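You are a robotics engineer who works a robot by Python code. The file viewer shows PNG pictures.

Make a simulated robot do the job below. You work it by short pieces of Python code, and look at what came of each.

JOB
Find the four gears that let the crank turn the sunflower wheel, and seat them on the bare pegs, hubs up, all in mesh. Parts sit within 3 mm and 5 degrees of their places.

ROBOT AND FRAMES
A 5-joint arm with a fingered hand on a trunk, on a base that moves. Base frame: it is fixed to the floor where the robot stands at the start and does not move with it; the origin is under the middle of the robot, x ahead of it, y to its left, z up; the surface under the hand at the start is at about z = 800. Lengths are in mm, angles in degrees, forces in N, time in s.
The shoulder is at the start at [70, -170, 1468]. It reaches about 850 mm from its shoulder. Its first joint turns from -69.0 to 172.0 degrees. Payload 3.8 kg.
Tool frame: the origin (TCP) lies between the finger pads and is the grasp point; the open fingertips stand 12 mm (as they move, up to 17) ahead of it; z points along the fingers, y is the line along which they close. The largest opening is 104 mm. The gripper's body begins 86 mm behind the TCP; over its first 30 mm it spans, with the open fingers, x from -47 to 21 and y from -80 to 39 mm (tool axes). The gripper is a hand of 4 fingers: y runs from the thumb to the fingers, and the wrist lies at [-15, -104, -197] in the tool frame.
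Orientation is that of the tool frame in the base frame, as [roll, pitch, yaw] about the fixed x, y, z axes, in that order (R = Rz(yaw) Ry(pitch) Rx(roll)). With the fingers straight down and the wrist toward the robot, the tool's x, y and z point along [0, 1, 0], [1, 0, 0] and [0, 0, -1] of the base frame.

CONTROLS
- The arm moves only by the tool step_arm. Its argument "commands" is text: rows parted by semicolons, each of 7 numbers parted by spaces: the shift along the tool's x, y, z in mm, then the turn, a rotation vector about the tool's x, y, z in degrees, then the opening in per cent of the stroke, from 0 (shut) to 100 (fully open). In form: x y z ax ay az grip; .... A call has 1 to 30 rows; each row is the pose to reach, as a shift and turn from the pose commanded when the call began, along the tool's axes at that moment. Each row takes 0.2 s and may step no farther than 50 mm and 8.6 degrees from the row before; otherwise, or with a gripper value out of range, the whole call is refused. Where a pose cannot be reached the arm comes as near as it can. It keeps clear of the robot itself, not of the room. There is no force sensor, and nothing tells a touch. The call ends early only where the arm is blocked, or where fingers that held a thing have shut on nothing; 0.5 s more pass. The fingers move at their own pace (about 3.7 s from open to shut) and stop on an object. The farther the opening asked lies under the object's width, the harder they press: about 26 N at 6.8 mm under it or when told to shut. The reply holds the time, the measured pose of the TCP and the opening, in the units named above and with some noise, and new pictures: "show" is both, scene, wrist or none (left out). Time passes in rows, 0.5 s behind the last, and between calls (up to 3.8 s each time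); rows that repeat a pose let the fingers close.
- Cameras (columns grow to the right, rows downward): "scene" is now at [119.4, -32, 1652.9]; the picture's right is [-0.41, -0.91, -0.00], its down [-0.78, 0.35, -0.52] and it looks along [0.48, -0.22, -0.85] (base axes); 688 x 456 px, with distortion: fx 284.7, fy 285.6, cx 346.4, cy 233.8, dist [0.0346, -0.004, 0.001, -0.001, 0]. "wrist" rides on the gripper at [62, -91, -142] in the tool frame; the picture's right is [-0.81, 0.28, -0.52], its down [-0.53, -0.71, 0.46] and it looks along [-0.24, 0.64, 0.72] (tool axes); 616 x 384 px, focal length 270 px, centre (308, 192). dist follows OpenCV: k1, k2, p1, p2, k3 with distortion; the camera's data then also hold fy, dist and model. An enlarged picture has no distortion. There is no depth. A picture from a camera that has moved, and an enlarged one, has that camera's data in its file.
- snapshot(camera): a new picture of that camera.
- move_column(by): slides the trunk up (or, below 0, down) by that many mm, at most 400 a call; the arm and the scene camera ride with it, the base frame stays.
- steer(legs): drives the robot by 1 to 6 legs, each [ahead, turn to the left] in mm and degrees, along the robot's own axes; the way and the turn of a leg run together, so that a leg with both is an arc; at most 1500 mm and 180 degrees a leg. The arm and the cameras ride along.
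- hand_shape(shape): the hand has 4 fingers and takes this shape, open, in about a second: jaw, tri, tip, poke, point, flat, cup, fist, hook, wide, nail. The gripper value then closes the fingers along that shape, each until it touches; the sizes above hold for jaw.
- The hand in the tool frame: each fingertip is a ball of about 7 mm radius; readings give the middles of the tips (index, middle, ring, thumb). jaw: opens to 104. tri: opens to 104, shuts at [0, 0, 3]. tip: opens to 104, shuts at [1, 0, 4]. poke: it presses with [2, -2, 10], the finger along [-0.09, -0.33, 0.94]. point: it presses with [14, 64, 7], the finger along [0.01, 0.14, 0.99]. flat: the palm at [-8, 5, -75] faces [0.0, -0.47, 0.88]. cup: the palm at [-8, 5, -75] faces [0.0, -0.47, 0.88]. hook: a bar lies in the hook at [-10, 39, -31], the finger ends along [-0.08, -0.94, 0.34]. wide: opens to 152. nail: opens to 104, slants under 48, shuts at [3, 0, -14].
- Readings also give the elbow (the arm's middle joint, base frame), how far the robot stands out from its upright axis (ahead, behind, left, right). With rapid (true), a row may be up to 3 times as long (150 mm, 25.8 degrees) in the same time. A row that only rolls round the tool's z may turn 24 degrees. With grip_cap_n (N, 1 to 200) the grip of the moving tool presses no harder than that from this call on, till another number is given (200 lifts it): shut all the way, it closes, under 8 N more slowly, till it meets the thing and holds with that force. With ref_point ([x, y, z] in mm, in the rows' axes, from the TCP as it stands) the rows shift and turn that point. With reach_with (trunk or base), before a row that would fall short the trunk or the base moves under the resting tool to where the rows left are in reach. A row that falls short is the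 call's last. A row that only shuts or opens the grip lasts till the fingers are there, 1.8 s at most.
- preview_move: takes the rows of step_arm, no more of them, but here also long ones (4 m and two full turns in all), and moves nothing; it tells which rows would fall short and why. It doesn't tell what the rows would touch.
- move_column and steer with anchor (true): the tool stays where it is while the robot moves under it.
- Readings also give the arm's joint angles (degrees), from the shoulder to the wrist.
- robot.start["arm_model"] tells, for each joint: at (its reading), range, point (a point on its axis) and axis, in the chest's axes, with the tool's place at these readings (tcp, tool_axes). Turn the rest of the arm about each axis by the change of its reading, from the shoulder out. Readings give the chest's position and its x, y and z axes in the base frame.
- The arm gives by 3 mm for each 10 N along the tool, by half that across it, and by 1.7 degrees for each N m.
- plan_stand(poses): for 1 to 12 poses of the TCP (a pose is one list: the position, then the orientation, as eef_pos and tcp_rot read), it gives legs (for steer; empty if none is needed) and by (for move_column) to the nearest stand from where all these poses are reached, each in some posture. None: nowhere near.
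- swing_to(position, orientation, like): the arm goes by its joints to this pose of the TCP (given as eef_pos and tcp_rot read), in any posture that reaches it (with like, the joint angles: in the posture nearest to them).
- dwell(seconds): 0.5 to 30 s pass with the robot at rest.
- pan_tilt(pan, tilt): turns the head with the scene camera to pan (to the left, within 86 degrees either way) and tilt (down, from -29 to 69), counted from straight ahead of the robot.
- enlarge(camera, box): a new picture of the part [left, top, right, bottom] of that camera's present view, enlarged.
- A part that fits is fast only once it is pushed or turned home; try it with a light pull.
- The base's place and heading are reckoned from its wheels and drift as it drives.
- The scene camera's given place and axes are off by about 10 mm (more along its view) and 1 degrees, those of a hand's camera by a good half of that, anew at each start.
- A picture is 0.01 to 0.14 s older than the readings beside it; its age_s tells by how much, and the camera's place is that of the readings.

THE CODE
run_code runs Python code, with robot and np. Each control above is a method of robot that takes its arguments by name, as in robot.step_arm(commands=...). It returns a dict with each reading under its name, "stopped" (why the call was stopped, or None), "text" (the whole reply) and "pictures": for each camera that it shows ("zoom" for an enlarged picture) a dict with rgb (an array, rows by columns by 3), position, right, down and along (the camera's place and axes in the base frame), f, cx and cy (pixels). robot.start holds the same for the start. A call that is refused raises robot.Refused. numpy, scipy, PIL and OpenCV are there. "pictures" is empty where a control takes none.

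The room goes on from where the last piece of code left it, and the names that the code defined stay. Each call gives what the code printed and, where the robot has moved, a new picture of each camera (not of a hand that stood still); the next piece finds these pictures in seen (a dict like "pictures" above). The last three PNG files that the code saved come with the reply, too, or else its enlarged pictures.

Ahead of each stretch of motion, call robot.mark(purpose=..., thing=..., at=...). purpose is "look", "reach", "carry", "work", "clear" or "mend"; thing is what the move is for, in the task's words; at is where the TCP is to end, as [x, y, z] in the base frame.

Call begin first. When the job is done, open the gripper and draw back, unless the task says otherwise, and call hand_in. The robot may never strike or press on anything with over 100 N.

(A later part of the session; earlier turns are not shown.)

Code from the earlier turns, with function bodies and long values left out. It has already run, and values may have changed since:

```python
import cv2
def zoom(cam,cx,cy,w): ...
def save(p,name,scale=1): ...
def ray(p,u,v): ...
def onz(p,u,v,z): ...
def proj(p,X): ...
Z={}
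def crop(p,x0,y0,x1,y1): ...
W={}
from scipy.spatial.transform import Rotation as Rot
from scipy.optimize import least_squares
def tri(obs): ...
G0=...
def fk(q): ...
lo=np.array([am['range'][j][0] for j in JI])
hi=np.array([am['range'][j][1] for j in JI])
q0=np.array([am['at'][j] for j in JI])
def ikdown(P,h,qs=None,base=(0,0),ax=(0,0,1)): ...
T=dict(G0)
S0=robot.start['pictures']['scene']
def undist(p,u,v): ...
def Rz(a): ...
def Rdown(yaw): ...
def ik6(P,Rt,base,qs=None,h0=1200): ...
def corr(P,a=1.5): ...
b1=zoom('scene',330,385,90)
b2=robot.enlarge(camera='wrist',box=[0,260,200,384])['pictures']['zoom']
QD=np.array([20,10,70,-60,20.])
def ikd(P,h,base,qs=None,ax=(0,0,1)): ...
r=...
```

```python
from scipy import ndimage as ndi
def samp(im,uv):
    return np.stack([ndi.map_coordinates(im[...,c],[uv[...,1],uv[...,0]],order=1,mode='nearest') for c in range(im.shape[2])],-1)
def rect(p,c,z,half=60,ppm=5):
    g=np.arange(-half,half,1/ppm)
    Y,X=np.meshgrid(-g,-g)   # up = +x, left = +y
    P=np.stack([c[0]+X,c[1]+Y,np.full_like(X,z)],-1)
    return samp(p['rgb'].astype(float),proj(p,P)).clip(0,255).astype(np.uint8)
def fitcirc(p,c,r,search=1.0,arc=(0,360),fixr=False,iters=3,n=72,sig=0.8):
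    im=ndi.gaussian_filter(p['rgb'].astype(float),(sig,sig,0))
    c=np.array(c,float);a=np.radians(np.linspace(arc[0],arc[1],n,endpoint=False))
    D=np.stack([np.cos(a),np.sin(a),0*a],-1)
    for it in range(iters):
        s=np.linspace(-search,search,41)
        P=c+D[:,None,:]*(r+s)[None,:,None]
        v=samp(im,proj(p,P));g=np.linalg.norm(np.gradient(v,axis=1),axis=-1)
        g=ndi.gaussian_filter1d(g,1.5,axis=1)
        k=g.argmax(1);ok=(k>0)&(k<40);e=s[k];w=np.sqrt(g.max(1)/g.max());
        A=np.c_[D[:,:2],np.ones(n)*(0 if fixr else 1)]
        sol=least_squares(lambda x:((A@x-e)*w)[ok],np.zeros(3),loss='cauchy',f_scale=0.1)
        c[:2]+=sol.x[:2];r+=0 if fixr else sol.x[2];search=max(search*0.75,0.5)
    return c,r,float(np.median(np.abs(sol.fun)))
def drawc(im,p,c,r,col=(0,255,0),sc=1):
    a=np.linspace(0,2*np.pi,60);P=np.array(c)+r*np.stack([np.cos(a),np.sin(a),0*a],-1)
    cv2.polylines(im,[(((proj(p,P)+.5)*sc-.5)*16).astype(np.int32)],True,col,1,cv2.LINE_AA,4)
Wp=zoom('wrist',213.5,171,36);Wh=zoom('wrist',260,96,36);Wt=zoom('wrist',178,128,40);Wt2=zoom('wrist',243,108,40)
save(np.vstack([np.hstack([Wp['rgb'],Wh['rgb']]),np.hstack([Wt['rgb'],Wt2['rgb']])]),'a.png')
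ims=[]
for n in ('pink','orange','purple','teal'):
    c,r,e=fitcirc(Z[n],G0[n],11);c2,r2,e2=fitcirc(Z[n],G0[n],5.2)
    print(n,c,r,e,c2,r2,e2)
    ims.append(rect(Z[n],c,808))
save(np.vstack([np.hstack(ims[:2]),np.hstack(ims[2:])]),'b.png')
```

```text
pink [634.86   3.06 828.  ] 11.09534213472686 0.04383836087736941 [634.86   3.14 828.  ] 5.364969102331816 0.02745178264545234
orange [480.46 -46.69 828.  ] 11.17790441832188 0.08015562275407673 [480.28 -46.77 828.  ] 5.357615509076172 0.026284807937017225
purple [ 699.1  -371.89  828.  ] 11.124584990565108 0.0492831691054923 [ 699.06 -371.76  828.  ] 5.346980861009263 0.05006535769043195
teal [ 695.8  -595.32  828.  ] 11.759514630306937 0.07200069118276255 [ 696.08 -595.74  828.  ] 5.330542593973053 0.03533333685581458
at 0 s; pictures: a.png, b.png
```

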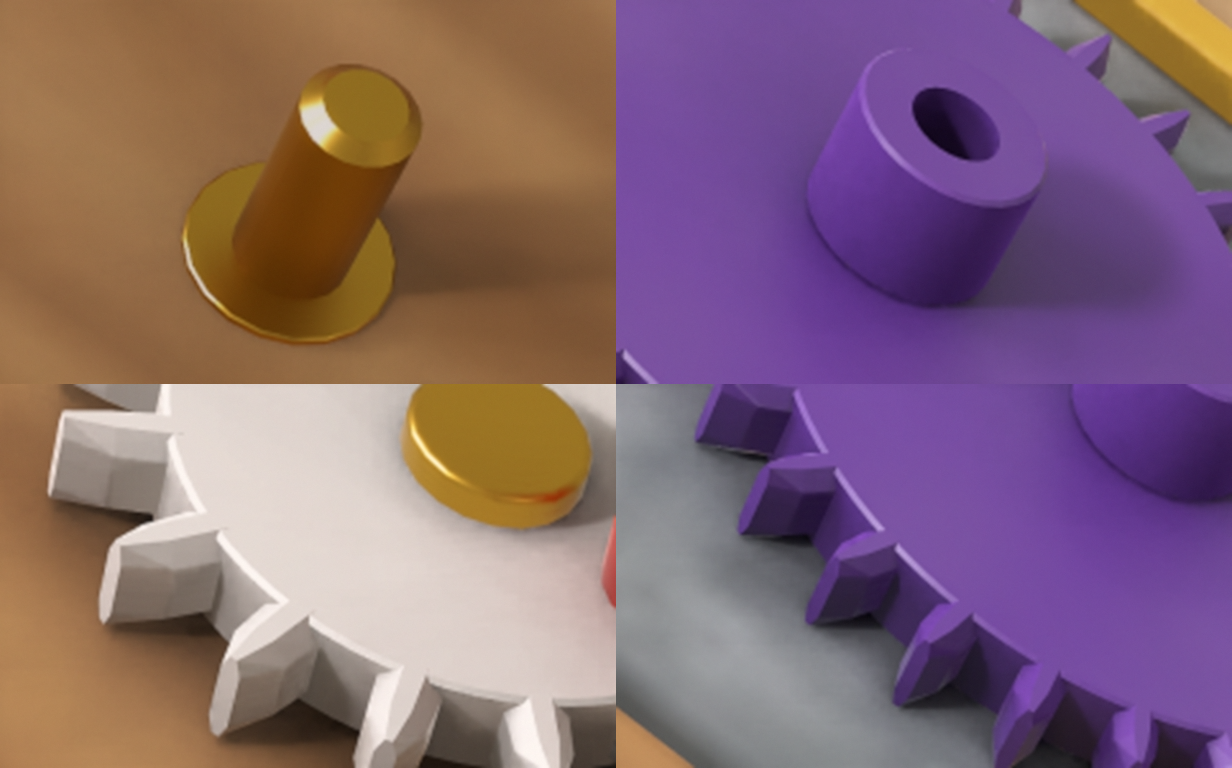

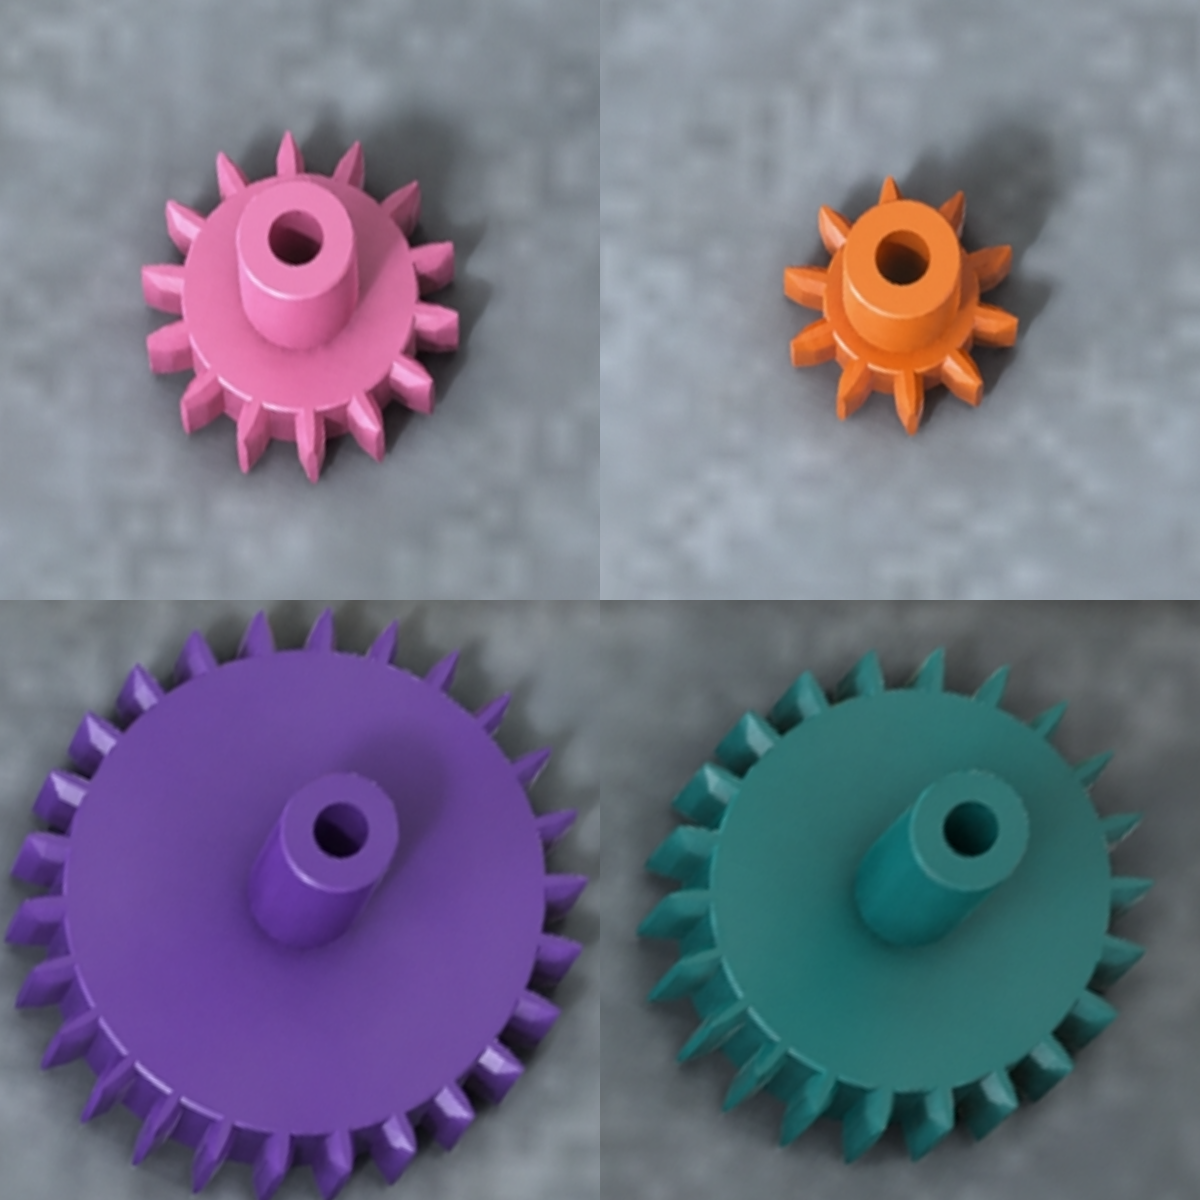

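```python
NT=dict(pink=14,blue=18,orange=10,purple=26,teal=22,crank=16,sun=18)
SH=dict(m=4.0,ded=4.8,add=3.6,w0=2.0,w1=2.1,w2=0.6,T=10.,c=2.5,k=0.45,hr=11.5,hh=20.)
def soft(rgb,n):
    im=ndi.gaussian_filter(rgb.astype(float),(.6,.6,0));R,G,B=im[...,0],im[...,1],im[...,2];S=(R+G+B)/3+12
    v,a,b={'purple':((B-G)/S,.2,.55),'teal':((G-R)/S,.15,.5),'pink':((R+B-2*G)/S,.15,.5),'blue':((B-R)/S,.35,.9),
           'orange':((R-B)/S,.4,1.0),'orangew':((R-B)/S,.9,1.2),'crank':((B-R)/S,-.45,-.25),'sun':((G-B)/S,.4,.75)}[n]
    return np.clip((v-a)/(b-a),0,1)
def gear_parts(N,sh,hub=True):
    Rp=sh['m']*N/2;T=sh['T'];pts=[]
    for r,w in ((Rp-sh['ded']-.5,sh['w0']),(Rp,sh['w1']),(Rp+sh['add'],sh['w2'])):
        for z,k in ((0,sh['k']),(-sh['c'],1),(-T+sh['c'],1),(-T,sh['k'])):
            pts+=[(r,w*k,z),(r,-w*k,z)]
    pts=np.array(pts);parts=[pts@Rz(360*i/N).T for i in range(N)]
    a=np.linspace(0,2*np.pi,64,endpoint=False);C=np.c_[np.cos(a),np.sin(a),0*a]
    parts.append(np.r_[C*(Rp-sh['ded']),C*(Rp-sh['ded'])-[0,0,T]])
    if hub: parts.append(np.r_[C*sh['hr'],C*sh['hr']+[0,0,sh['hh']]])
    return parts   # origin: centre of the disc's top face
def render(p,parts,c,R,ss=3):
    h,w=p['rgb'].shape[:2];im=np.zeros((h*ss,w*ss),np.uint8)
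    for P in parts:
        uv=((proj(p,P@R.T+c)+.5)*ss-.5)
        hull=cv2.convexHull((uv*16).round().astype(np.int32));cv2.fillConvexPoly(im,hull,255,cv2.LINE_8,4)
    return cv2.resize(im,(w,h),interpolation=cv2.INTER_AREA)/255.
def gn(f,x0,steps,iters=8):
    x=np.array(x0,float);steps=np.array(steps,float);r=f(x)
    for it in range(iters):
        J=np.stack([(f(x+d)-f(x-d))/2 for d in np.diag(steps)],1)
        w=1/(1+(r/0.4)**2);H=(J*w[:,None]).T@J
        dx=-np.linalg.solve(H+1e-4*np.eye(len(x))*np.trace(H)/len(x),(J*w[:,None]).T@r)
        x=x+np.clip(dx,-6,6)*steps;r=f(x)
        if np.abs(dx).max()<.05:break
    return x,float((r**2).sum())
def overlay(p,m,im=None):
    im=p['rgb'].copy() if im is None else im
    cs,_=cv2.findContours((m>.5).astype(np.uint8),cv2.RETR_LIST,cv2.CHAIN_APPROX_NONE)
    cv2.drawContours(im,cs,-1,(0,255,0),1);return im
def fitgear(p,n,c,ph=None,valid=None,keys=(),col=None,sh0=None):
    N=NT[n];sh0=dict(sh0 or SH);hub=n not in('crank','sun');M=soft(p['rgb'],col or n);c=np.array(c,float)
    parts=gear_parts(N,sh0,hub)
    roi=ndi.binary_dilation(render(p,parts,c,np.eye(3))>.5,iterations=22)
    if valid is not None: roi&=valid
    if ph is None:
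        phs=np.linspace(0,360/N,12,endpoint=False);ph=phs[np.argmin([((render(p,parts,c,Rz(a),1)-M)[roi]**2).sum() for a in phs])]
    def mod(x):
        sh=dict(sh0);sh.update(zip(keys,x[3:]))
        return render(p,gear_parts(N,sh,hub) if keys else parts,np.r_[x[:2],c[2]],Rz(x[2]))
    f=lambda x:cv2.GaussianBlur((mod(x)-M)*roi,(0,0),1.5)[roi]
    x,e=gn(f,[c[0],c[1],ph]+[sh0[k] for k in keys],[.25,.25,8/N]+[{'m':.02,'k':.1,'c':.5}.get(k,.25) for k in keys],12)
    return x,e,mod(x)
ims=[]
for n in ('purple','teal','pink','orange'):
    c=np.r_[G0[n][:2],809]
    x,e,m=fitgear(Z[n],n,c,keys=('m',))
    x,e,m=fitgear(Z[n],n,np.r_[x[:2],809],ph=x[2],keys=('ded','add','w0','w1','w2','T'),sh0=dict(SH,m=4.08))
    print(n,x,e);ims.append(overlay(Z[n],m)[90:370,170:520])
save(np.vstack([np.hstack(ims[:2]),np.hstack(ims[2:])]),'a.png',2)
```

```text
purple [ 700.45 -372.45    9.24    4.84    3.2     3.79    2.26    0.85   11.2 ] 193.4160411931751
teal [ 697.43 -596.82    9.66    4.86    3.26    3.82    1.99    0.93   11.18] 139.09708914723274
pink [636.16   3.14   4.46   4.43   3.45   4.06   2.97   1.15  11.59] 42.421922760919614
orange [481.01 -46.83   5.72   4.76   3.16   3.5    2.45   0.51   9.79] 300.9293584979215
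at 0 s; pictures: a.png
```

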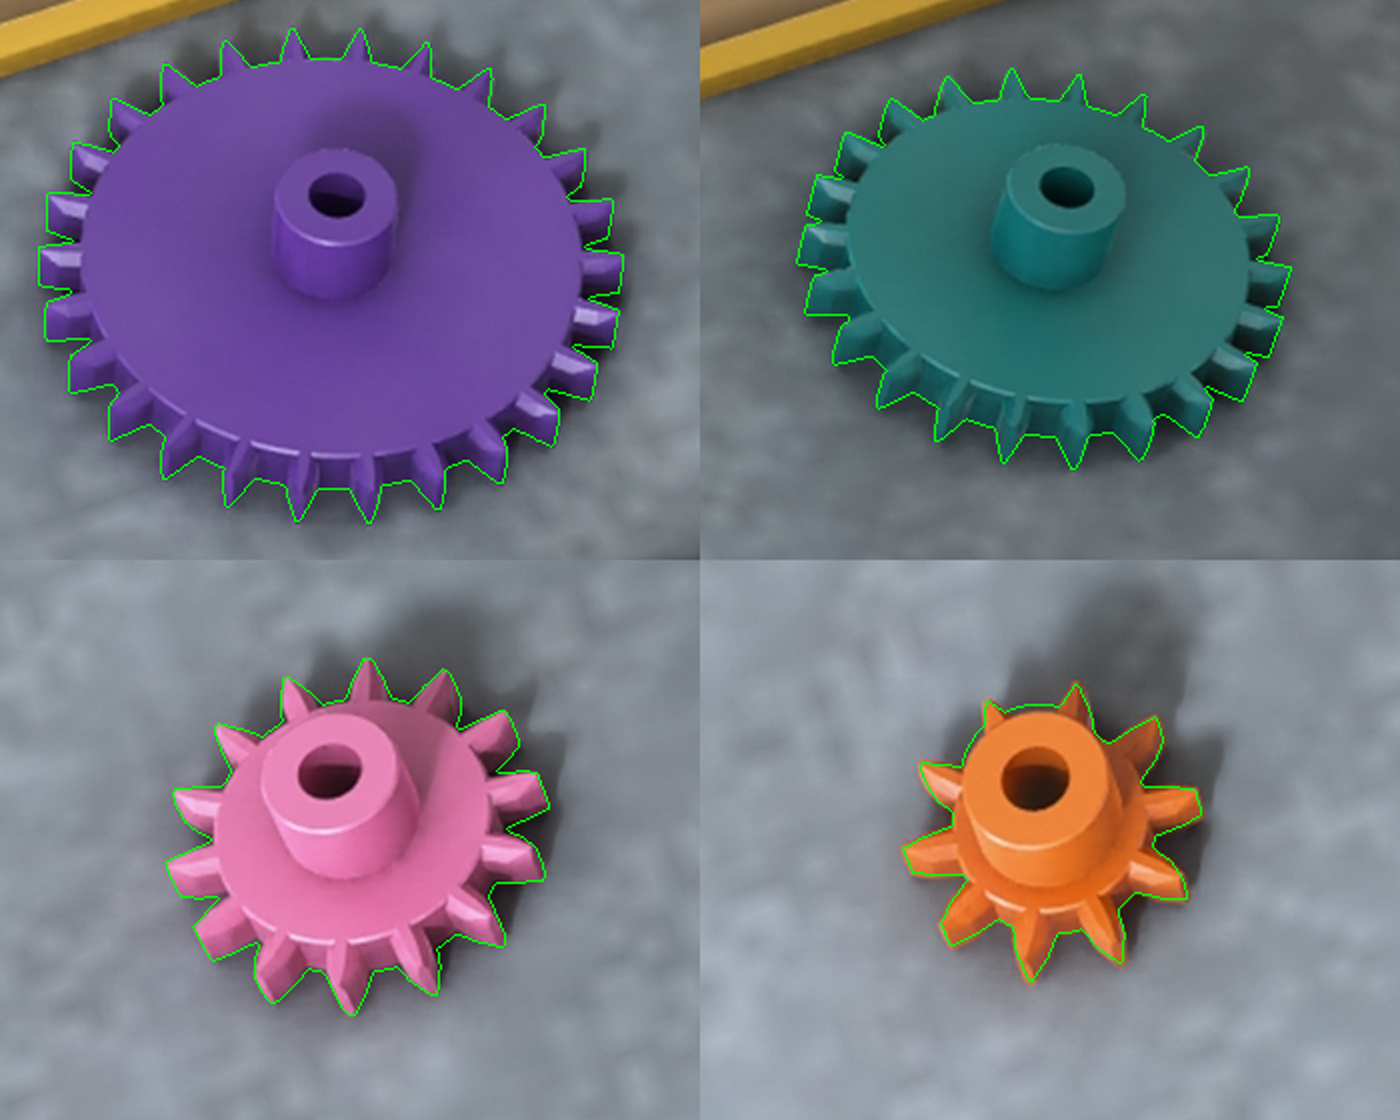

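```python
SH.update(m=4.0,ded=4.7,add=3.3,w0=2.7,w1=2.3,w2=0.7,T=11.,hh=18.)
def polymask(p,poly):
    m=np.zeros(p['rgb'].shape[:2],np.uint8);cv2.fillPoly(m,[np.array(poly,np.int32)],1);return m>0
zc=838
c=onz(Z['crank'],347,222,zc)
xc,e,m1=fitgear(Z['crank'],'crank',c,valid=~polymask(Z['crank'],[(375,135),(435,135),(430,225),(375,225)]),keys=('m',));print(xc,e)
c=onz(Z['sun'],345,222,zc)
vs=~polymask(Z['sun'],[(300,100),(688,0),(688,260),(500,240),(425,200),(300,260),(255,260),(250,205),(295,180)])
for N in (18,20):
    NT['sun']=N
    xs,e,m2=fitgear(Z['sun'],'sun',c,valid=vs,keys=('m',),sh0=dict(SH,m=4*18/N));print(N,xs,e)
NT['sun']=18
xs,e,m2=fitgear(Z['sun'],'sun',c,valid=vs,keys=('m',))
save(np.hstack([overlay(Z['crank'],m1)[90:370,170:520],overlay(Z['sun'],m2)[90:370,170:520]]),'a.png',2)
im=cv2.resize(Z['pegs']['rgb'],None,fx=2,fy=2,interpolation=cv2.INTER_CUBIC);PG=[]
for u,v in [(150,812),(268,675),(452,696),(533,553)]:
    c,r,e=fitcirc(Z['pegs'],onz(Z['pegs'],u,v-452,zc-11),8.7);print(c,r,e);drawc(im,Z['pegs'],c,r,sc=2);PG.append(c[:2])
    drawc(im,Z['pegs'],c+[0,0,22],3.4,sc=2)
save(im,'b.png')
CH=np.array([xc[:2]]+PG+[xs[:2]]);print(CH,np.linalg.norm(np.diff(CH,axis=0),axis=1))
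ORD=['crank','purple','orange','teal','pink','sun']
def meshph(cA,NA,phA,cB,NB):
    th=np.degrees(np.arctan2(cB[1]-cA[1],cB[0]-cA[0]));a=(th-phA)*NA/360
    return (th+180-(0.5-a)*360/NB)%(360/NB)
ph=xc[2]
for i in range(5):
    ph=meshph(CH[i],NT[ORD[i]],ph,CH[i+1],NT[ORD[i+1]]);print(ORD[i+1],ph)
```

```text
[ 539.67 -317.73   18.01    4.08] 1749.6041602009589
18 [ 489.77 -620.29    1.79    4.01] 3864.1411547693915
20 [ 488.89 -618.94    4.08    3.5 ] 5378.972970960827
[ 489.43 -386.12  827.  ] 8.880507846359354 0.043767742457254746
[ 521.03 -451.89  827.  ] 8.825364770197615 0.05954196646349893
[ 486.29 -506.36  827.  ] 8.78503466808542 0.05610467789829282
[ 526.39 -566.91  827.  ] 8.955603156784827 0.061973942890405045
[[ 539.67 -317.73]
 [ 489.43 -386.12]
 [ 521.03 -451.89]
 [ 486.29 -506.36]
 [ 526.39 -566.91]
 [ 489.77 -620.29]] [84.87 72.97 64.61 72.62 64.73]
purple 13.349651121777512
orange 3.6967436001692846
teal 8.280575883206712
pink 8.883758388479123
sun 1.8446326483318387
at 0 s; pictures: a.png, b.png
```

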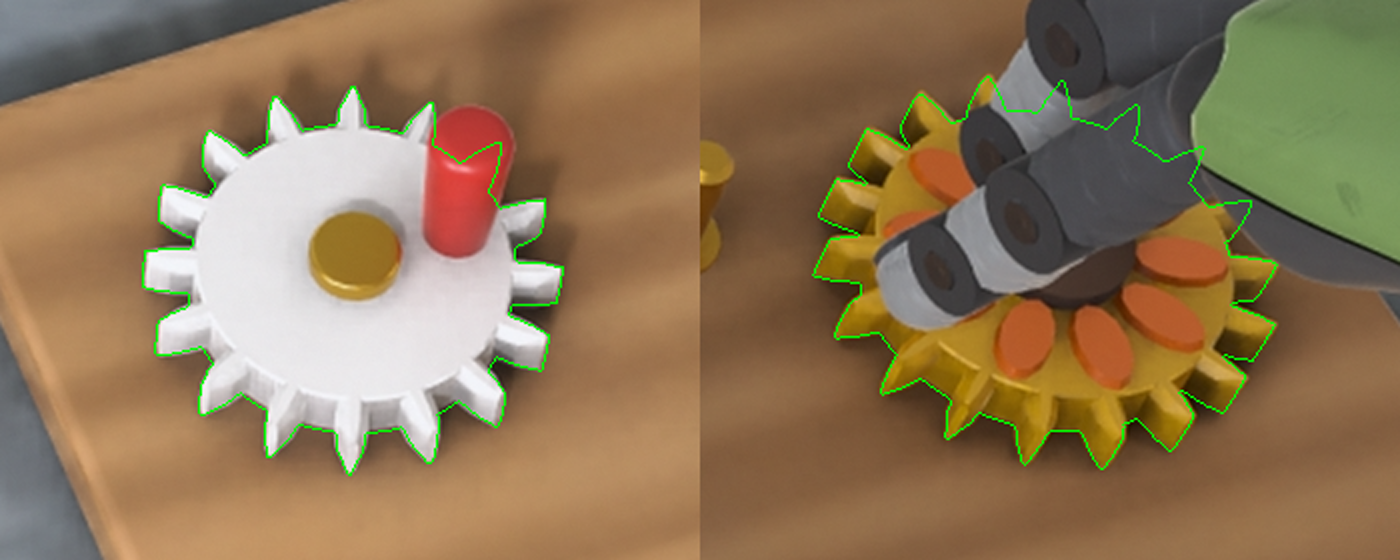

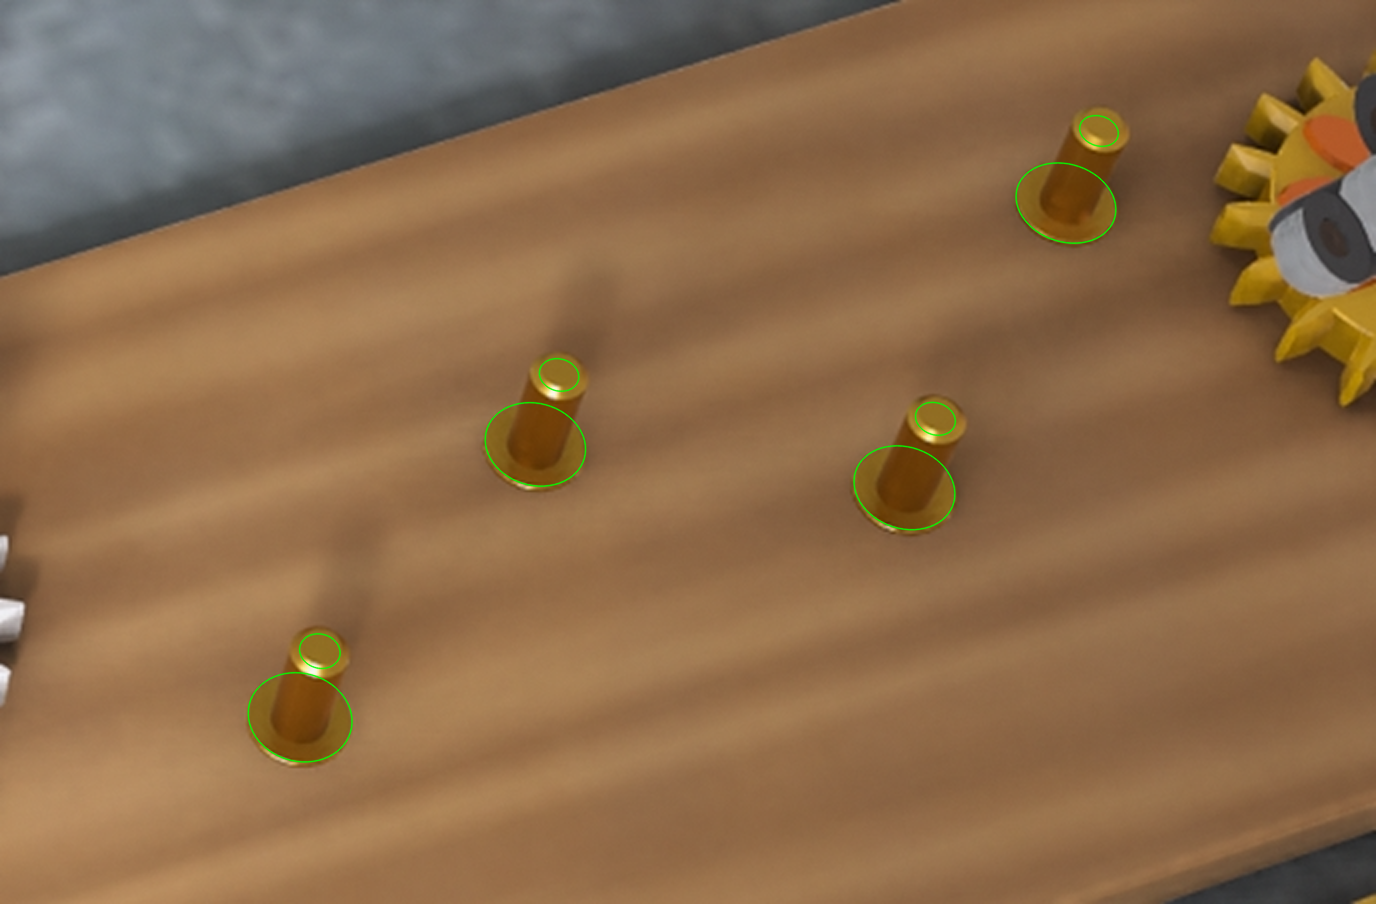

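```python
zw=822
PW=[];ims=[]
for p,uvs in ((W['pegs12'],[(137,172),(438,235)]),(W['pegs34'],[(172,199),(413,198)])):
    im=cv2.resize(p['rgb'],None,fx=2,fy=2,interpolation=cv2.INTER_CUBIC)
    for u,v in uvs:
        c,r,e=fitcirc(p,onz(p,u,v,zw),8.8);c2,r2,e2=fitcirc(p,c+[0,0,22],3.5,search=.8);print(c,r,e,c2,r2,e2);drawc(im,p,c,r,sc=2);drawc(im,p,c2,r2,sc=2);PW.append(c[:2])
    ims.append(im[150:600])
save(np.vstack(ims),'a.png')
PW=np.array(PW);print(np.linalg.norm(np.diff(PW,axis=0),axis=1),np.linalg.norm(PW[0]-PW[3]),np.linalg.norm(CH[1]-CH[4]));print(PW-CH[1:5])
for rows in ('0 0 20 0 0 0 100','0 0 40 0 0 0 100','0 0 60 0 0 0 100','0 0 80 0 0 0 100','0 0 120 0 0 0 100'):
    r=robot.preview_move(commands=rows);print(rows,'->',r['text'])
print(r.keys())
```

```text
[ 479.56 -395.28  822.  ] 8.715296341133199 0.05407504686712892 [ 480.81 -395.23  844.  ] 3.577404416215173 0.0315424061346732
[ 509.52 -460.92  822.  ] 8.929109644692266 0.04232502822134948 [ 511.4  -461.32  844.  ] 3.42546916792664 0.03311421322470801
[ 474.07 -514.75  822.  ] 8.907786921884291 0.0493278383708482 [ 475.59 -515.51  844.  ] 3.4140061092392804 0.017550985217107934
[ 513.61 -575.45  822.  ] 8.888173623237293 0.051034764616264744 [ 515.31 -576.73  844.  ] 3.4096930288574616 0.02886948645524444
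[72.15 64.45 72.44] 183.3607532261321 184.52610674049282
[[ -9.87  -9.16]
 [-11.52  -9.04]
 [-12.22  -8.39]
 [-12.78  -8.55]]
0 0 20 0 0 0 100 -> would fall short: row 1 (row 1: the arm can't take that pose from this posture; short by 19.0 mm and 0.0 degrees; no clear posture reaches the last pose from here; it does with the tool turned by [-30.0, 0.0, 0.0] degrees about the base axes; with reach_with the robot looks for a place from which the rows are in reach)
fingertips at the last pose, as now bent (base frame): [[406.0, -481.0, 985.0], [407.0, -498.0, 984.0], [407.0, -515.0, 988.0], [289.0, -487.0, 986.0]]
0 0 40 0 0 0 100 -> would fall short: row 1 (row 1: the arm can't take that pose from this posture; short by 39.0 mm and 0.0 degrees; no clear posture reaches the last pose from here; with reach_with the robot looks for a place from which the rows are in reach)
fingertips at the last pose, as now bent (base frame): [[406.0, -481.0, 965.0], [407.0, -498.0, 964.0], [407.0, -515.0, 968.0], [289.0, -487.0, 966.0]]
0 0 60 0 0 0 100 -> would fall short: row 1 (row 1: the arm can't take that pose from this posture; short by 59.0 mm and 0.0 degrees; no clear posture reaches the last pose from here; with reach_with the robot looks for a place from which the rows are in reach)
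fingertips at the last pose, as now bent (base frame): [[406.0, -481.0, 945.0], [407.0, -498.0, 944.0], [407.0, -515.0, 948.0], [289.0, -487.0, 946.0]]
0 0 80 0 0 0 100 -> would fall short: row 1 (row 1: the arm can't take that pose from this posture; short by 79.0 mm and 0.0 degrees; no clear posture reaches the last pose from here; with reach_with the robot looks for a place from which the rows are in reach)
fingertips at the last pose, as now bent (base frame): [[406.0, -481.0, 925.0], [407.0, -498.0, 924.0], [407.0, -515.0, 928.0], [289.0, -487.0, 926.0]]
0 0 120 0 0 0 100 -> would fall short: row 1 (row 1: the arm can't take that pose from this posture; short by 119.0 mm and 0.0 degrees; no clear posture reaches the last pose from here; with reach_with the robot looks for a place from which the rows are in reach)
fingertips at the last pose, as now bent (base frame): [[406.0, -481.0, 885.0], [407.0, -498.0, 884.0], [407.0, -515.0, 888.0], [289.0, -487.0, 886.0]]
dict_keys(['stopped', 'text', 'would fall short', 'fingertips at the last pose, as now bent (base frame)', 'pictures'])
at 0 s; pictures: scene, wrist, a.png
```

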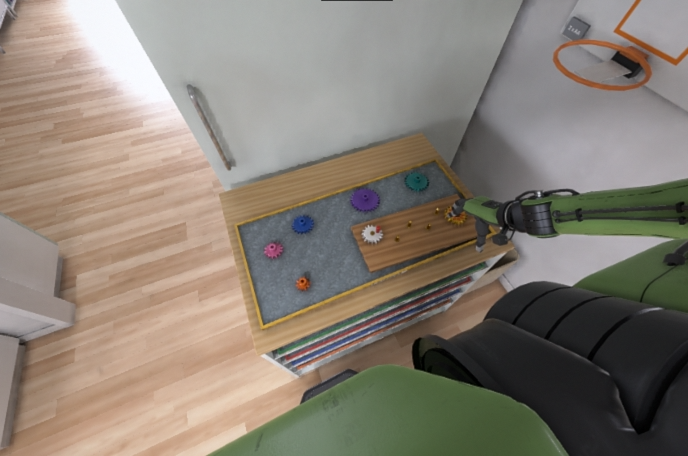

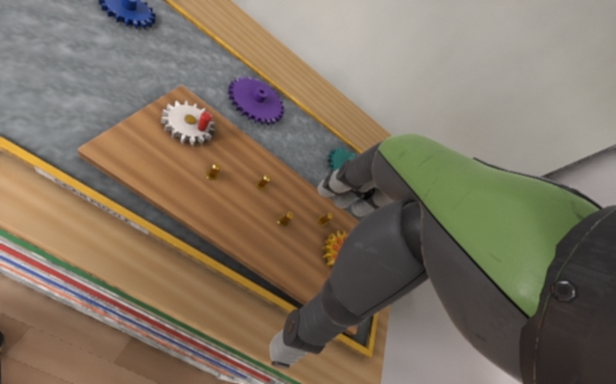

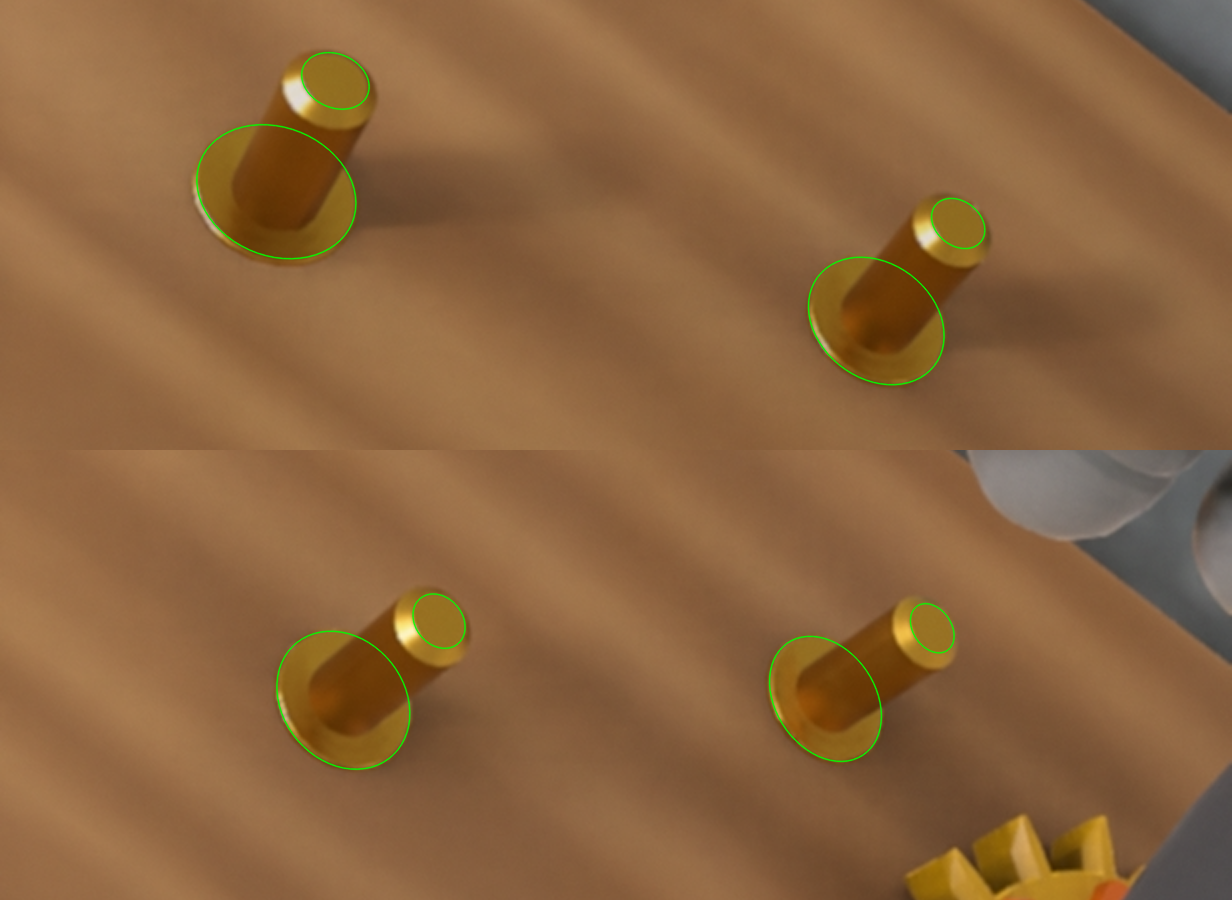

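```python
PK=dict(purple=[678,-373,832],orange=[463,-54,832],teal=[675,-593,832],pink=[615,-6,832])
PL=dict(purple=[481,-395,850],orange=[511,-461,850],teal=[475,-515,850],pink=[515,-577,850])
DPH=dict(purple=4.1,orange=-2.0,teal=-1.4,pink=4.4)
def table(base,hs=(1450,1400,1350,1300,1250,1200,1150,1100)):
    print('BASE',base)
    for n in PK:
      for nm,D in (('pick',PK),('put',PL)):
        s='';qs=None
        for h in hs:
            q,y,e,pts=ikd(np.array(D[n],float),h,base)
            s+=(f'{h}:{y:5.1f}({q[1]:3.0f},{q[2]:3.0f},{q[3]:4.0f}) ' if e<.5 else f'{h}:'+' '*20)
        print(f'{n:7s}{nm:5s}',s)
for b in [(0,0,20),(20,0,10),(0,-160,10),(0,-200,15),(0,-220,15)]: table(b)
```

```text
orange put   1450:-15.9( 36, 37, -71) 1400:-48.1( 38, 11, -79) 1350:                    1300:                    1250:                    1200:                    1150:                    1100:                    
teal   pick  1450:                    1400:                    1350:                    1300:                    1250:                    1200:                    1150:                    1100: 21.0( 57, 21, -65) 
teal   put   1450:-28.4( 39,  9, -60) 1400:                    1350:                    1300:                    1250:                    1200:                    1150:                    1100:                    
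pink   pick  1450:101.9(  5, 54, -36) 1400:101.2(  6, 69, -48) 1350:100.5(  6, 81, -59) 1300: 99.6(  7, 90, -69) 1250: 98.8(  7, 97, -78) 1200: 97.9(  7,103, -88) 1150: 97.2(  8,107, -96) 1100: 96.7(  8,110,-105) 
pink   put   1450:                    1400: -7.5( 46,  3, -45) 1350:-27.9( 49,  8, -65) 1300:-41.8( 51, 10, -79) 1250:-52.4( 54, 13, -90) 1200:-60.0( 57, 18,-101) 1150:-64.1( 59, 25,-110) 1100:                    
BASE (20, 0, 10)
purple pick  1450:                    1400: 56.5( 25, 28, -34) 1350: 51.9( 27, 49, -51) 1300: 47.8( 28, 61, -63) 1250: 43.9( 30, 69, -74) 1200: 40.7( 32, 75, -84) 1150: 38.6( 33, 79, -92) 1100: 37.6( 34, 82, -99) 
purple put   1450: 49.6( 33, 79, -48) 1400: 39.0( 36, 90, -64) 1350: 22.2( 37, 97, -84) 1300: -2.0( 37, 99,-107) 1250:                    1200:                    1150:                    1100:                    
orange pick  1450:103.2( -3, 88, -43) 1400:103.5( -3,100, -53) 1350:104.0( -4,110, -63) 1300:104.6( -4,119, -73) 1250:105.2( -4,127, -84) 1200:105.9( -5,133, -95) 1150:106.6( -5,138,-108) 1100:                    
orange put   1450: 33.7( 34, 63, -50) 1400: 18.5( 37, 73, -69) 1350: -4.1( 37, 76, -91) 1300:                    1250:                    1200:                    1150:                    1100:                    
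teal   pick  1450:                    1400:                    1350:                    1300:                    1250:                    1200:                    1150: 26.3( 45, 26, -62) 1100: 24.9( 47, 34, -71) 
teal   put   1450: 11.8( 37, 57, -58) 1400:-44.4( 36, 34, -87) 1350:-70.7( 38, 10, -91) 1300:                    1250:                    1200:                    1150:                    1100:                    
pink   pick  1450:105.8( -4, 50, -35) 1400:106.3( -4, 66, -47) 1350:106.8( -4, 78, -58) 1300:107.4( -5, 87, -68) 1250:108.0( -5, 94, -77) 1200:108.5( -5,100, -86) 1150:109.0( -5,104, -95) 1100:109.3( -6,107,-103) 
pink   put   1450: 19.5( 38, 14, -30) 1400: -2.2( 40, 36, -60) 1350:-20.5( 42, 39, -78) 1300:-35.0( 44, 39, -91) 1250:-45.0( 46, 40,-101) 1200:-50.3( 48, 44,-110) 1150:                    1100:                    
BASE (0, -160, 10)
purple pick  1450:                    1400: 77.4( 13, 41, -38) 1350: 75.6( 14, 58, -52) 1300: 73.8( 16, 69, -62) 1250: 72.0( 16, 77, -72) 1200: 70.4( 17, 83, -81) 1150: 69.2( 18, 87, -89) 1100: 68.5( 18, 90, -97) 
purple put   1450: 77.1( 18, 87, -46) 1400: 74.3( 20, 98, -57) 1350: 70.6( 23,108, -68) 1300: 66.1( 25,116, -80) 1250: 61.1( 26,123, -93) 1200: 56.2( 27,129,-105) 1150:                    1100:                    
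orange pick  1450:125.1(-17, 71, -41) 1400:127.8(-19, 83, -53) 1350:131.1(-21, 93, -64) 1300:135.1(-23,102, -75) 1250:                    1200:                    1150:                    1100:                    
orange put   1450: 65.8( 23, 78, -46) 1400: 61.5( 26, 90, -58) 1350: 55.9( 29, 99, -71) 1300: 49.3( 31,107, -83) 1250: 42.4( 32,113, -96) 1200: 36.3( 33,117,-109) 1150:                    1100:                    
teal   pick  1450:                    1400:                    1350: 48.9( 29, 18, -35) 1300: 42.7( 31, 42, -55) 1250: 38.5( 33, 53, -67) 1200: 35.4( 35, 60, -77) 1150: 33.4( 36, 65, -85) 1100: 32.9( 37, 68, -91) 
teal   put   1450: 57.4( 29, 80, -47) 1400: 50.4( 32, 92, -60) 1350: 40.3( 35,101, -76) 1300: 27.7( 36,107, -93) 1250: 14.7( 37,111,-109) 1200:                    1150:                    1100:                    
pink   pick  1450:                    1400:125.0(-15, 24, -30) 1350:127.3(-16, 48, -47) 1300:129.3(-17, 60, -59) 1250:131.2(-18, 69, -69) 1200:132.8(-19, 75, -78) 1150:134.0(-20, 79, -85) 1100:134.6(-20, 82, -93) 
pink   put   1450: 44.6( 31, 65, -47) 1400: 35.4( 34, 77, -63) 1350: 23.3( 36, 85, -79) 1300:  9.9( 37, 89, -95) 1250: -2.6( 38, 91,-110) 1200:                    1150:                    1100:                    
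BASE (0, -200, 15)
purple pick  1450: 81.9( 14, 17, -21) 1400: 79.6( 15, 49, -42) 1350: 77.5( 16, 63, -54) 1300: 75.4( 18, 74, -65) 1250: 73.2( 19, 81, -75) 1200: 71.3( 20, 87, -84) 1150: 69.8( 20, 91, -92) 1100: 68.9( 21, 94,-100) 
purple put   1450: 82.6( 19, 90, -46) 1400: 79.8( 21,101, -57) 1350: 76.0( 24,111, -68) 1300: 71.2( 26,120, -80) 1250: 65.6( 27,127, -93) 1200: 60.2( 28,132,-107) 1150:                    1100:                    
orange pick  1450:129.6(-16, 69, -41) 1400:132.2(-18, 81, -52) 1350:135.3(-20, 92, -63) 1300:139.0(-22,100, -74) 1250:                    1200:                    1150:                    1100:                    
orange put   1450: 71.0( 25, 82, -46) 1400: 66.3( 28, 94, -58) 1350: 60.0( 30,104, -71) 1300: 52.3( 32,111, -85) 1250: 44.0( 34,117, -99) 1200: 36.7( 34,121,-113) 1150:                    1100:                    
teal   pick  1450:                    1400:                    1350: 45.1( 32, 40, -49) 1300: 39.2( 34, 54, -63) 1250: 34.2( 36, 62, -75) 1200: 30.2( 37, 68, -84) 1150: 27.9( 39, 72, -93) 1100: 27.2( 40, 75, -99) 
teal   put   1450: 63.9( 31, 85, -46) 1400: 56.4( 34, 97, -60) 1350: 44.4( 37,106, -77) 1300: 27.9( 37,111, -97) 1250:                    1200:                    1150:                    1100:                    
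pink   pick  1450:                    1400:127.1(-13, 12, -23) 1350:129.5(-14, 45, -46) 1300:131.3(-15, 58, -58) 1250:133.0(-16, 67, -68) 1200:134.4(-17, 73, -76) 1150:135.4(-18, 78, -84) 1100:136.0(-18, 81, -91) 
pink   put   1450: 48.2( 33, 72, -49) 1400: 36.3( 36, 83, -66) 1350: 18.4( 37, 89, -86) 1300: -7.8( 36, 88,-109) 1250:                    1200:                    1150:                    1100:                    
BASE (0, -220, 15)
purple pick  1450: 84.3( 12, 19, -21) 1400: 82.4( 13, 49, -42) 1350: 80.5( 15, 63, -54) 1300: 78.6( 16, 74, -65) 1250: 76.7( 17, 82, -74) 1200: 75.0( 18, 88, -83) 1150: 73.7( 18, 92, -91) 1100: 72.8( 19, 95, -99) 
purple put   1450: 85.4( 16, 90, -46) 1400: 83.0( 19,102, -56) 1350: 79.9( 21,111, -67) 1300: 75.9( 23,120, -79) 1250: 71.3( 24,127, -92) 1200: 66.7( 25,133,-105) 1150:                    1100:                    
orange pick  1450:132.4(-18, 65, -40) 1400:135.2(-20, 78, -52) 1350:138.7(-22, 89, -63) 1300:                    1250:                    1200:                    1150:                    1100:                    
orange put   1450: 74.2( 23, 83, -46) 1400: 70.1( 26, 95, -58) 1350: 64.8( 28,105, -70) 1300: 58.2( 30,112, -83) 1250: 51.1( 32,119, -97) 1200: 44.6( 33,123,-110) 1150:                    1100:                    
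teal   pick  1450:                    1400: 54.2( 28, 17, -29) 1350: 47.5( 31, 45, -51) 1300: 42.1( 33, 57, -64) 1250: 37.2( 34, 65, -76) 1200: 33.4( 36, 71, -85) 1150: 31.0( 38, 75, -93) 1100: 30.2( 39, 78,-100) 
teal   put   1450: 67.6( 29, 87, -46) 1400: 61.3( 33, 98, -58) 1350: 51.7( 35,108, -74) 1300: 38.6( 37,114, -92) 1250: 24.5( 37,119,-110) 1200:                    1150:                    1100:                    
pink   pick  1450:                    1400:                    1350:131.5(-16, 38, -43) 1300:133.5(-17, 53, -56) 1250:135.3(-18, 62, -66) 1200:136.7(-19, 69, -75) 1150:137.8(-19, 74, -83) 1100:138.3(-20, 77, -90) 
pink   put   1450: 52.8( 32, 74, -48) 1400: 42.8( 35, 86, -64) 1350: 28.4( 37, 93, -82) 1300: 10.3( 37, 96,-102) 1250:                    1200:                    1150:                    1100:
at 0 s; pictures: none, as the robot has not moved
```

```python
def Rof(rpy): return Rot.from_euler('xyz',rpy,degrees=True).as_matrix()
def row(P0,R0,P,R,g):
    d=R0.T@(np.array(P)-P0);rv=np.degrees(Rot.from_matrix(R0.T@R).as_rotvec())
    return ' '.join(f'{v:.2f}' for v in [*d,*rv,g])
P0=np.array(robot.start['eef_pos']);R0=Rof(robot.start['tcp_rot'])
def test(base,h,names=None):
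    print('BASE',base,h)
    for n in names or PK:
      for nm,D in (('pick',PK),('put',PL)):
        q,y,e,pts=ikd(np.array(D[n],float),h,base)
        p,R,_=fk(q);p=p+[-0.9,0,1468.5]
        r=robot.preview_move(commands=row(P0,R0,p,R,100))
        print(n,nm,q.round(0),round(e,1),r['would fall short'][:260])
test((0,-200,15),1350)
test((0,-160,15),1350,['orange','pink'])
```

```text
BASE (0, -200, 15) 1350
purple pick [ 24.  16.  63. -54.  25.] 0.0 row 1 (row 1: the arm can't take that pose from this posture; short by 303.0 mm and 27.0 degrees; another posture of the arm reaches the last pose; with reach_with the robot looks for a place from which the rows are in reach)
purple put [-12.  24. 111. -68.  41.] 0.0 row 1 (row 1: the arm can't take that pose from this posture; short by 187.0 mm and 29.0 degrees; another posture of the arm reaches the last pose; with reach_with the robot looks for a place from which the rows are in reach)
orange pick [  3. -20.  92. -63. -35.] 0.0 row 1 (row 1: the arm can't take that pose from this posture; short by 524.0 mm and 31.0 degrees; no clear posture reaches the last pose from here; with reach_with the robot looks for a place from which the rows are in reach)
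orange put [ -8.  30. 104. -71.  56.] 0.0 row 1 (row 1: the arm can't take that pose from this posture; short by 133.0 mm and 44.0 degrees; another posture of the arm reaches the last pose; with reach_with the robot looks for a place from which the rows are in reach)
teal pick [ 31.  32.  40. -49.  49.] 0.0 row 1 (row 1: the arm can't take that pose from this posture; short by 220.0 mm and 59.0 degrees; another posture of the arm reaches the last pose; with reach_with the robot looks for a place from which the rows are in reach)
teal put [-14.  37. 106. -77.  75.] 0.0 row 1 (row 1: the arm can't take that pose from this posture; short by 75.0 mm and 59.0 degrees; another posture of the arm reaches the last pose; with reach_with the robot looks for a place from which the rows are in reach)
pink pick [ 35. -14.  45. -46. -20.] 0.0 row 1 (row 1: the arm can't take that pose from this posture; short by 593.0 mm and 25.0 degrees; another posture of the arm reaches the last pose; with reach_with the robot looks for a place from which the rows are in reach)
pink put [ -1.  37.  89. -86.  88.] 0.0 row 1 (row 1: the arm can't take that pose from this posture; short by 65.0 mm and 83.0 degrees; another posture of the arm reaches the last pose; with reach_with the robot looks for a place from which the rows are in reach)
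BASE (0, -160, 15) 1350
orange pick [  0. -17.  97. -63. -28.] 0.0 row 1 (row 1: the arm can't take that pose from this posture; short by 484.0 mm and 23.0 degrees; no clear posture reaches the last pose from here; with reach_with the robot looks for a place from which the rows are in reach)
orange put [ -8.  34. 101. -74.  66.] 0.0 row 1 (row 1: the arm can't take that pose from this posture; short by 99.0 mm and 55.0 degrees; another posture of the arm reaches the last pose; with reach_with the robot looks for a place from which the rows are in reach)
pink pick [ 30. -12.  55. -50. -17.] 0.0 row 1 (row 1: the arm can't take that pose from this posture; short by 555.0 mm and 20.0 degrees; another posture of the arm reaches the last pose; with reach_with the robot looks for a place from which the rows are in reach)
pink put [  14.   35.   68. -101.  111.] 0.0 row 1 (row 1: the arm can't take that pose from this posture; short by 74.0 mm and 120.0 degrees; another posture of the arm reaches the last pose; with reach_with the robot looks for a place from which the rows are in reach)
at 0 s; pictures: scene, wrist
```

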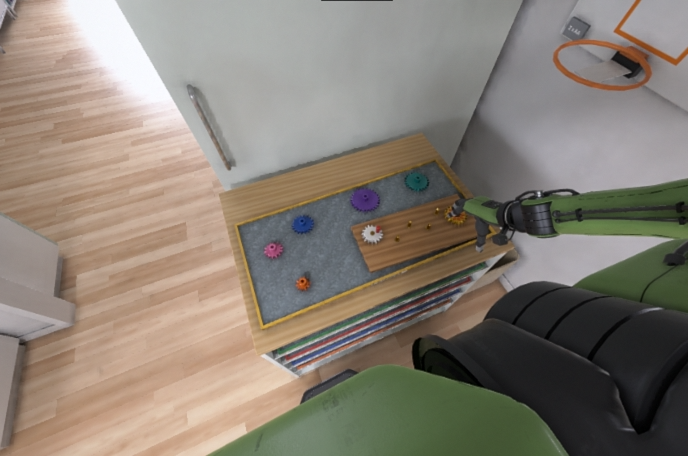

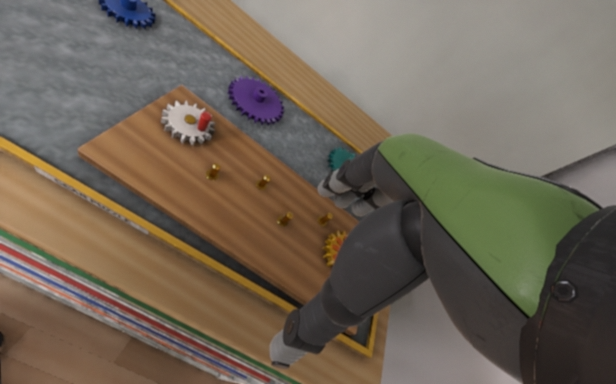

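```python
def okq(q):
    p,R,_=fk(q);p=p+[-0.9,0,1468.5]
    t=robot.preview_move(commands=row(P0,R0,p,R,100))['would fall short']
    return (not t) or 'another posture' in str(t) or 'short by' not in str(t)
for q1 in (-20,-10,0,10,20,30):
    print(q1,[(q2,okq([q1,q2,95-q1,-60,q2*1.6])) for q2 in (-20,-17,-14,-11,-8,-5,-2,2)])
test((0,0,0),1350,['orange','pink'])
test((0,0,0),1450,['orange'])
```

```text
-20 [(-20, False), (-17, False), (-14, False), (-11, False), (-8, False), (-5, False), (-2, False), (2, True)]
-10 [(-20, False), (-17, False), (-14, False), (-11, False), (-8, True), (-5, True), (-2, True), (2, True)]
0 [(-20, False), (-17, False), (-14, False), (-11, False), (-8, True), (-5, True), (-2, True), (2, True)]
10 [(-20, False), (-17, False), (-14, False), (-11, False), (-8, True), (-5, True), (-2, True), (2, True)]
20 [(-20, False), (-17, False), (-14, False), (-11, False), (-8, True), (-5, True), (-2, True), (2, True)]
30 [(-20, False), (-17, False), (-14, False), (-11, True), (-8, True), (-5, True), (-2, True), (2, True)]
BASE (0, 0, 0) 1350
orange pick [ -3. -13. 101. -63. -22.] 0.0 row 1 (row 1: the arm can't take that pose from this posture; short by 447.0 mm and 17.0 degrees; no clear posture reaches the last pose from here; it does with the base -200.0 mm ahead and 0.0 to the left and the trunk moved by -150.0; with reach_with the rob
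orange put [ 12.  30.  78. -68.  55.] 0.0 row 1 (row 1: the arm can't take that pose from this posture; short by 168.0 mm and 54.0 degrees; another posture of the arm reaches the last pose; with reach_with the robot looks for a place from which the rows are in reach)
pink pick [ 26. -13.  62. -53. -19.] 0.0 row 1 (row 1: the arm can't take that pose from this posture; short by 550.0 mm and 22.0 degrees; no clear posture reaches the last pose from here; it does with the base -100.0 mm ahead and 0.0 to the left and the trunk moved by -300.0; with reach_with the rob
pink put [ 25.  35.  50. -60.  60.] 0.0 row 1 (row 1: the arm can't take that pose from this posture; short by 193.0 mm and 70.0 degrees; another posture of the arm reaches the last pose; with reach_with the robot looks for a place from which the rows are in reach)
BASE (0, 0, 0) 1450
orange pick [ -1. -10.  79. -42. -17.] 0.0 row 1 (row 1: the arm can't take that pose from this posture; short by 471.0 mm and 13.0 degrees; no clear posture reaches the last pose from here; it does with the base -100.0 mm ahead and 0.0 to the left; with reach_with the robot looks for a place from whic
orange put [ 15.  25.  53. -41.  44.] 0.0 row 1 (row 1: the arm can't take that pose from this posture; short by 215.0 mm and 44.0 degrees; another posture of the arm reaches the last pose; with reach_with the robot looks for a place from which the rows are in reach)
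at 0 s; pictures: scene, wrist
```

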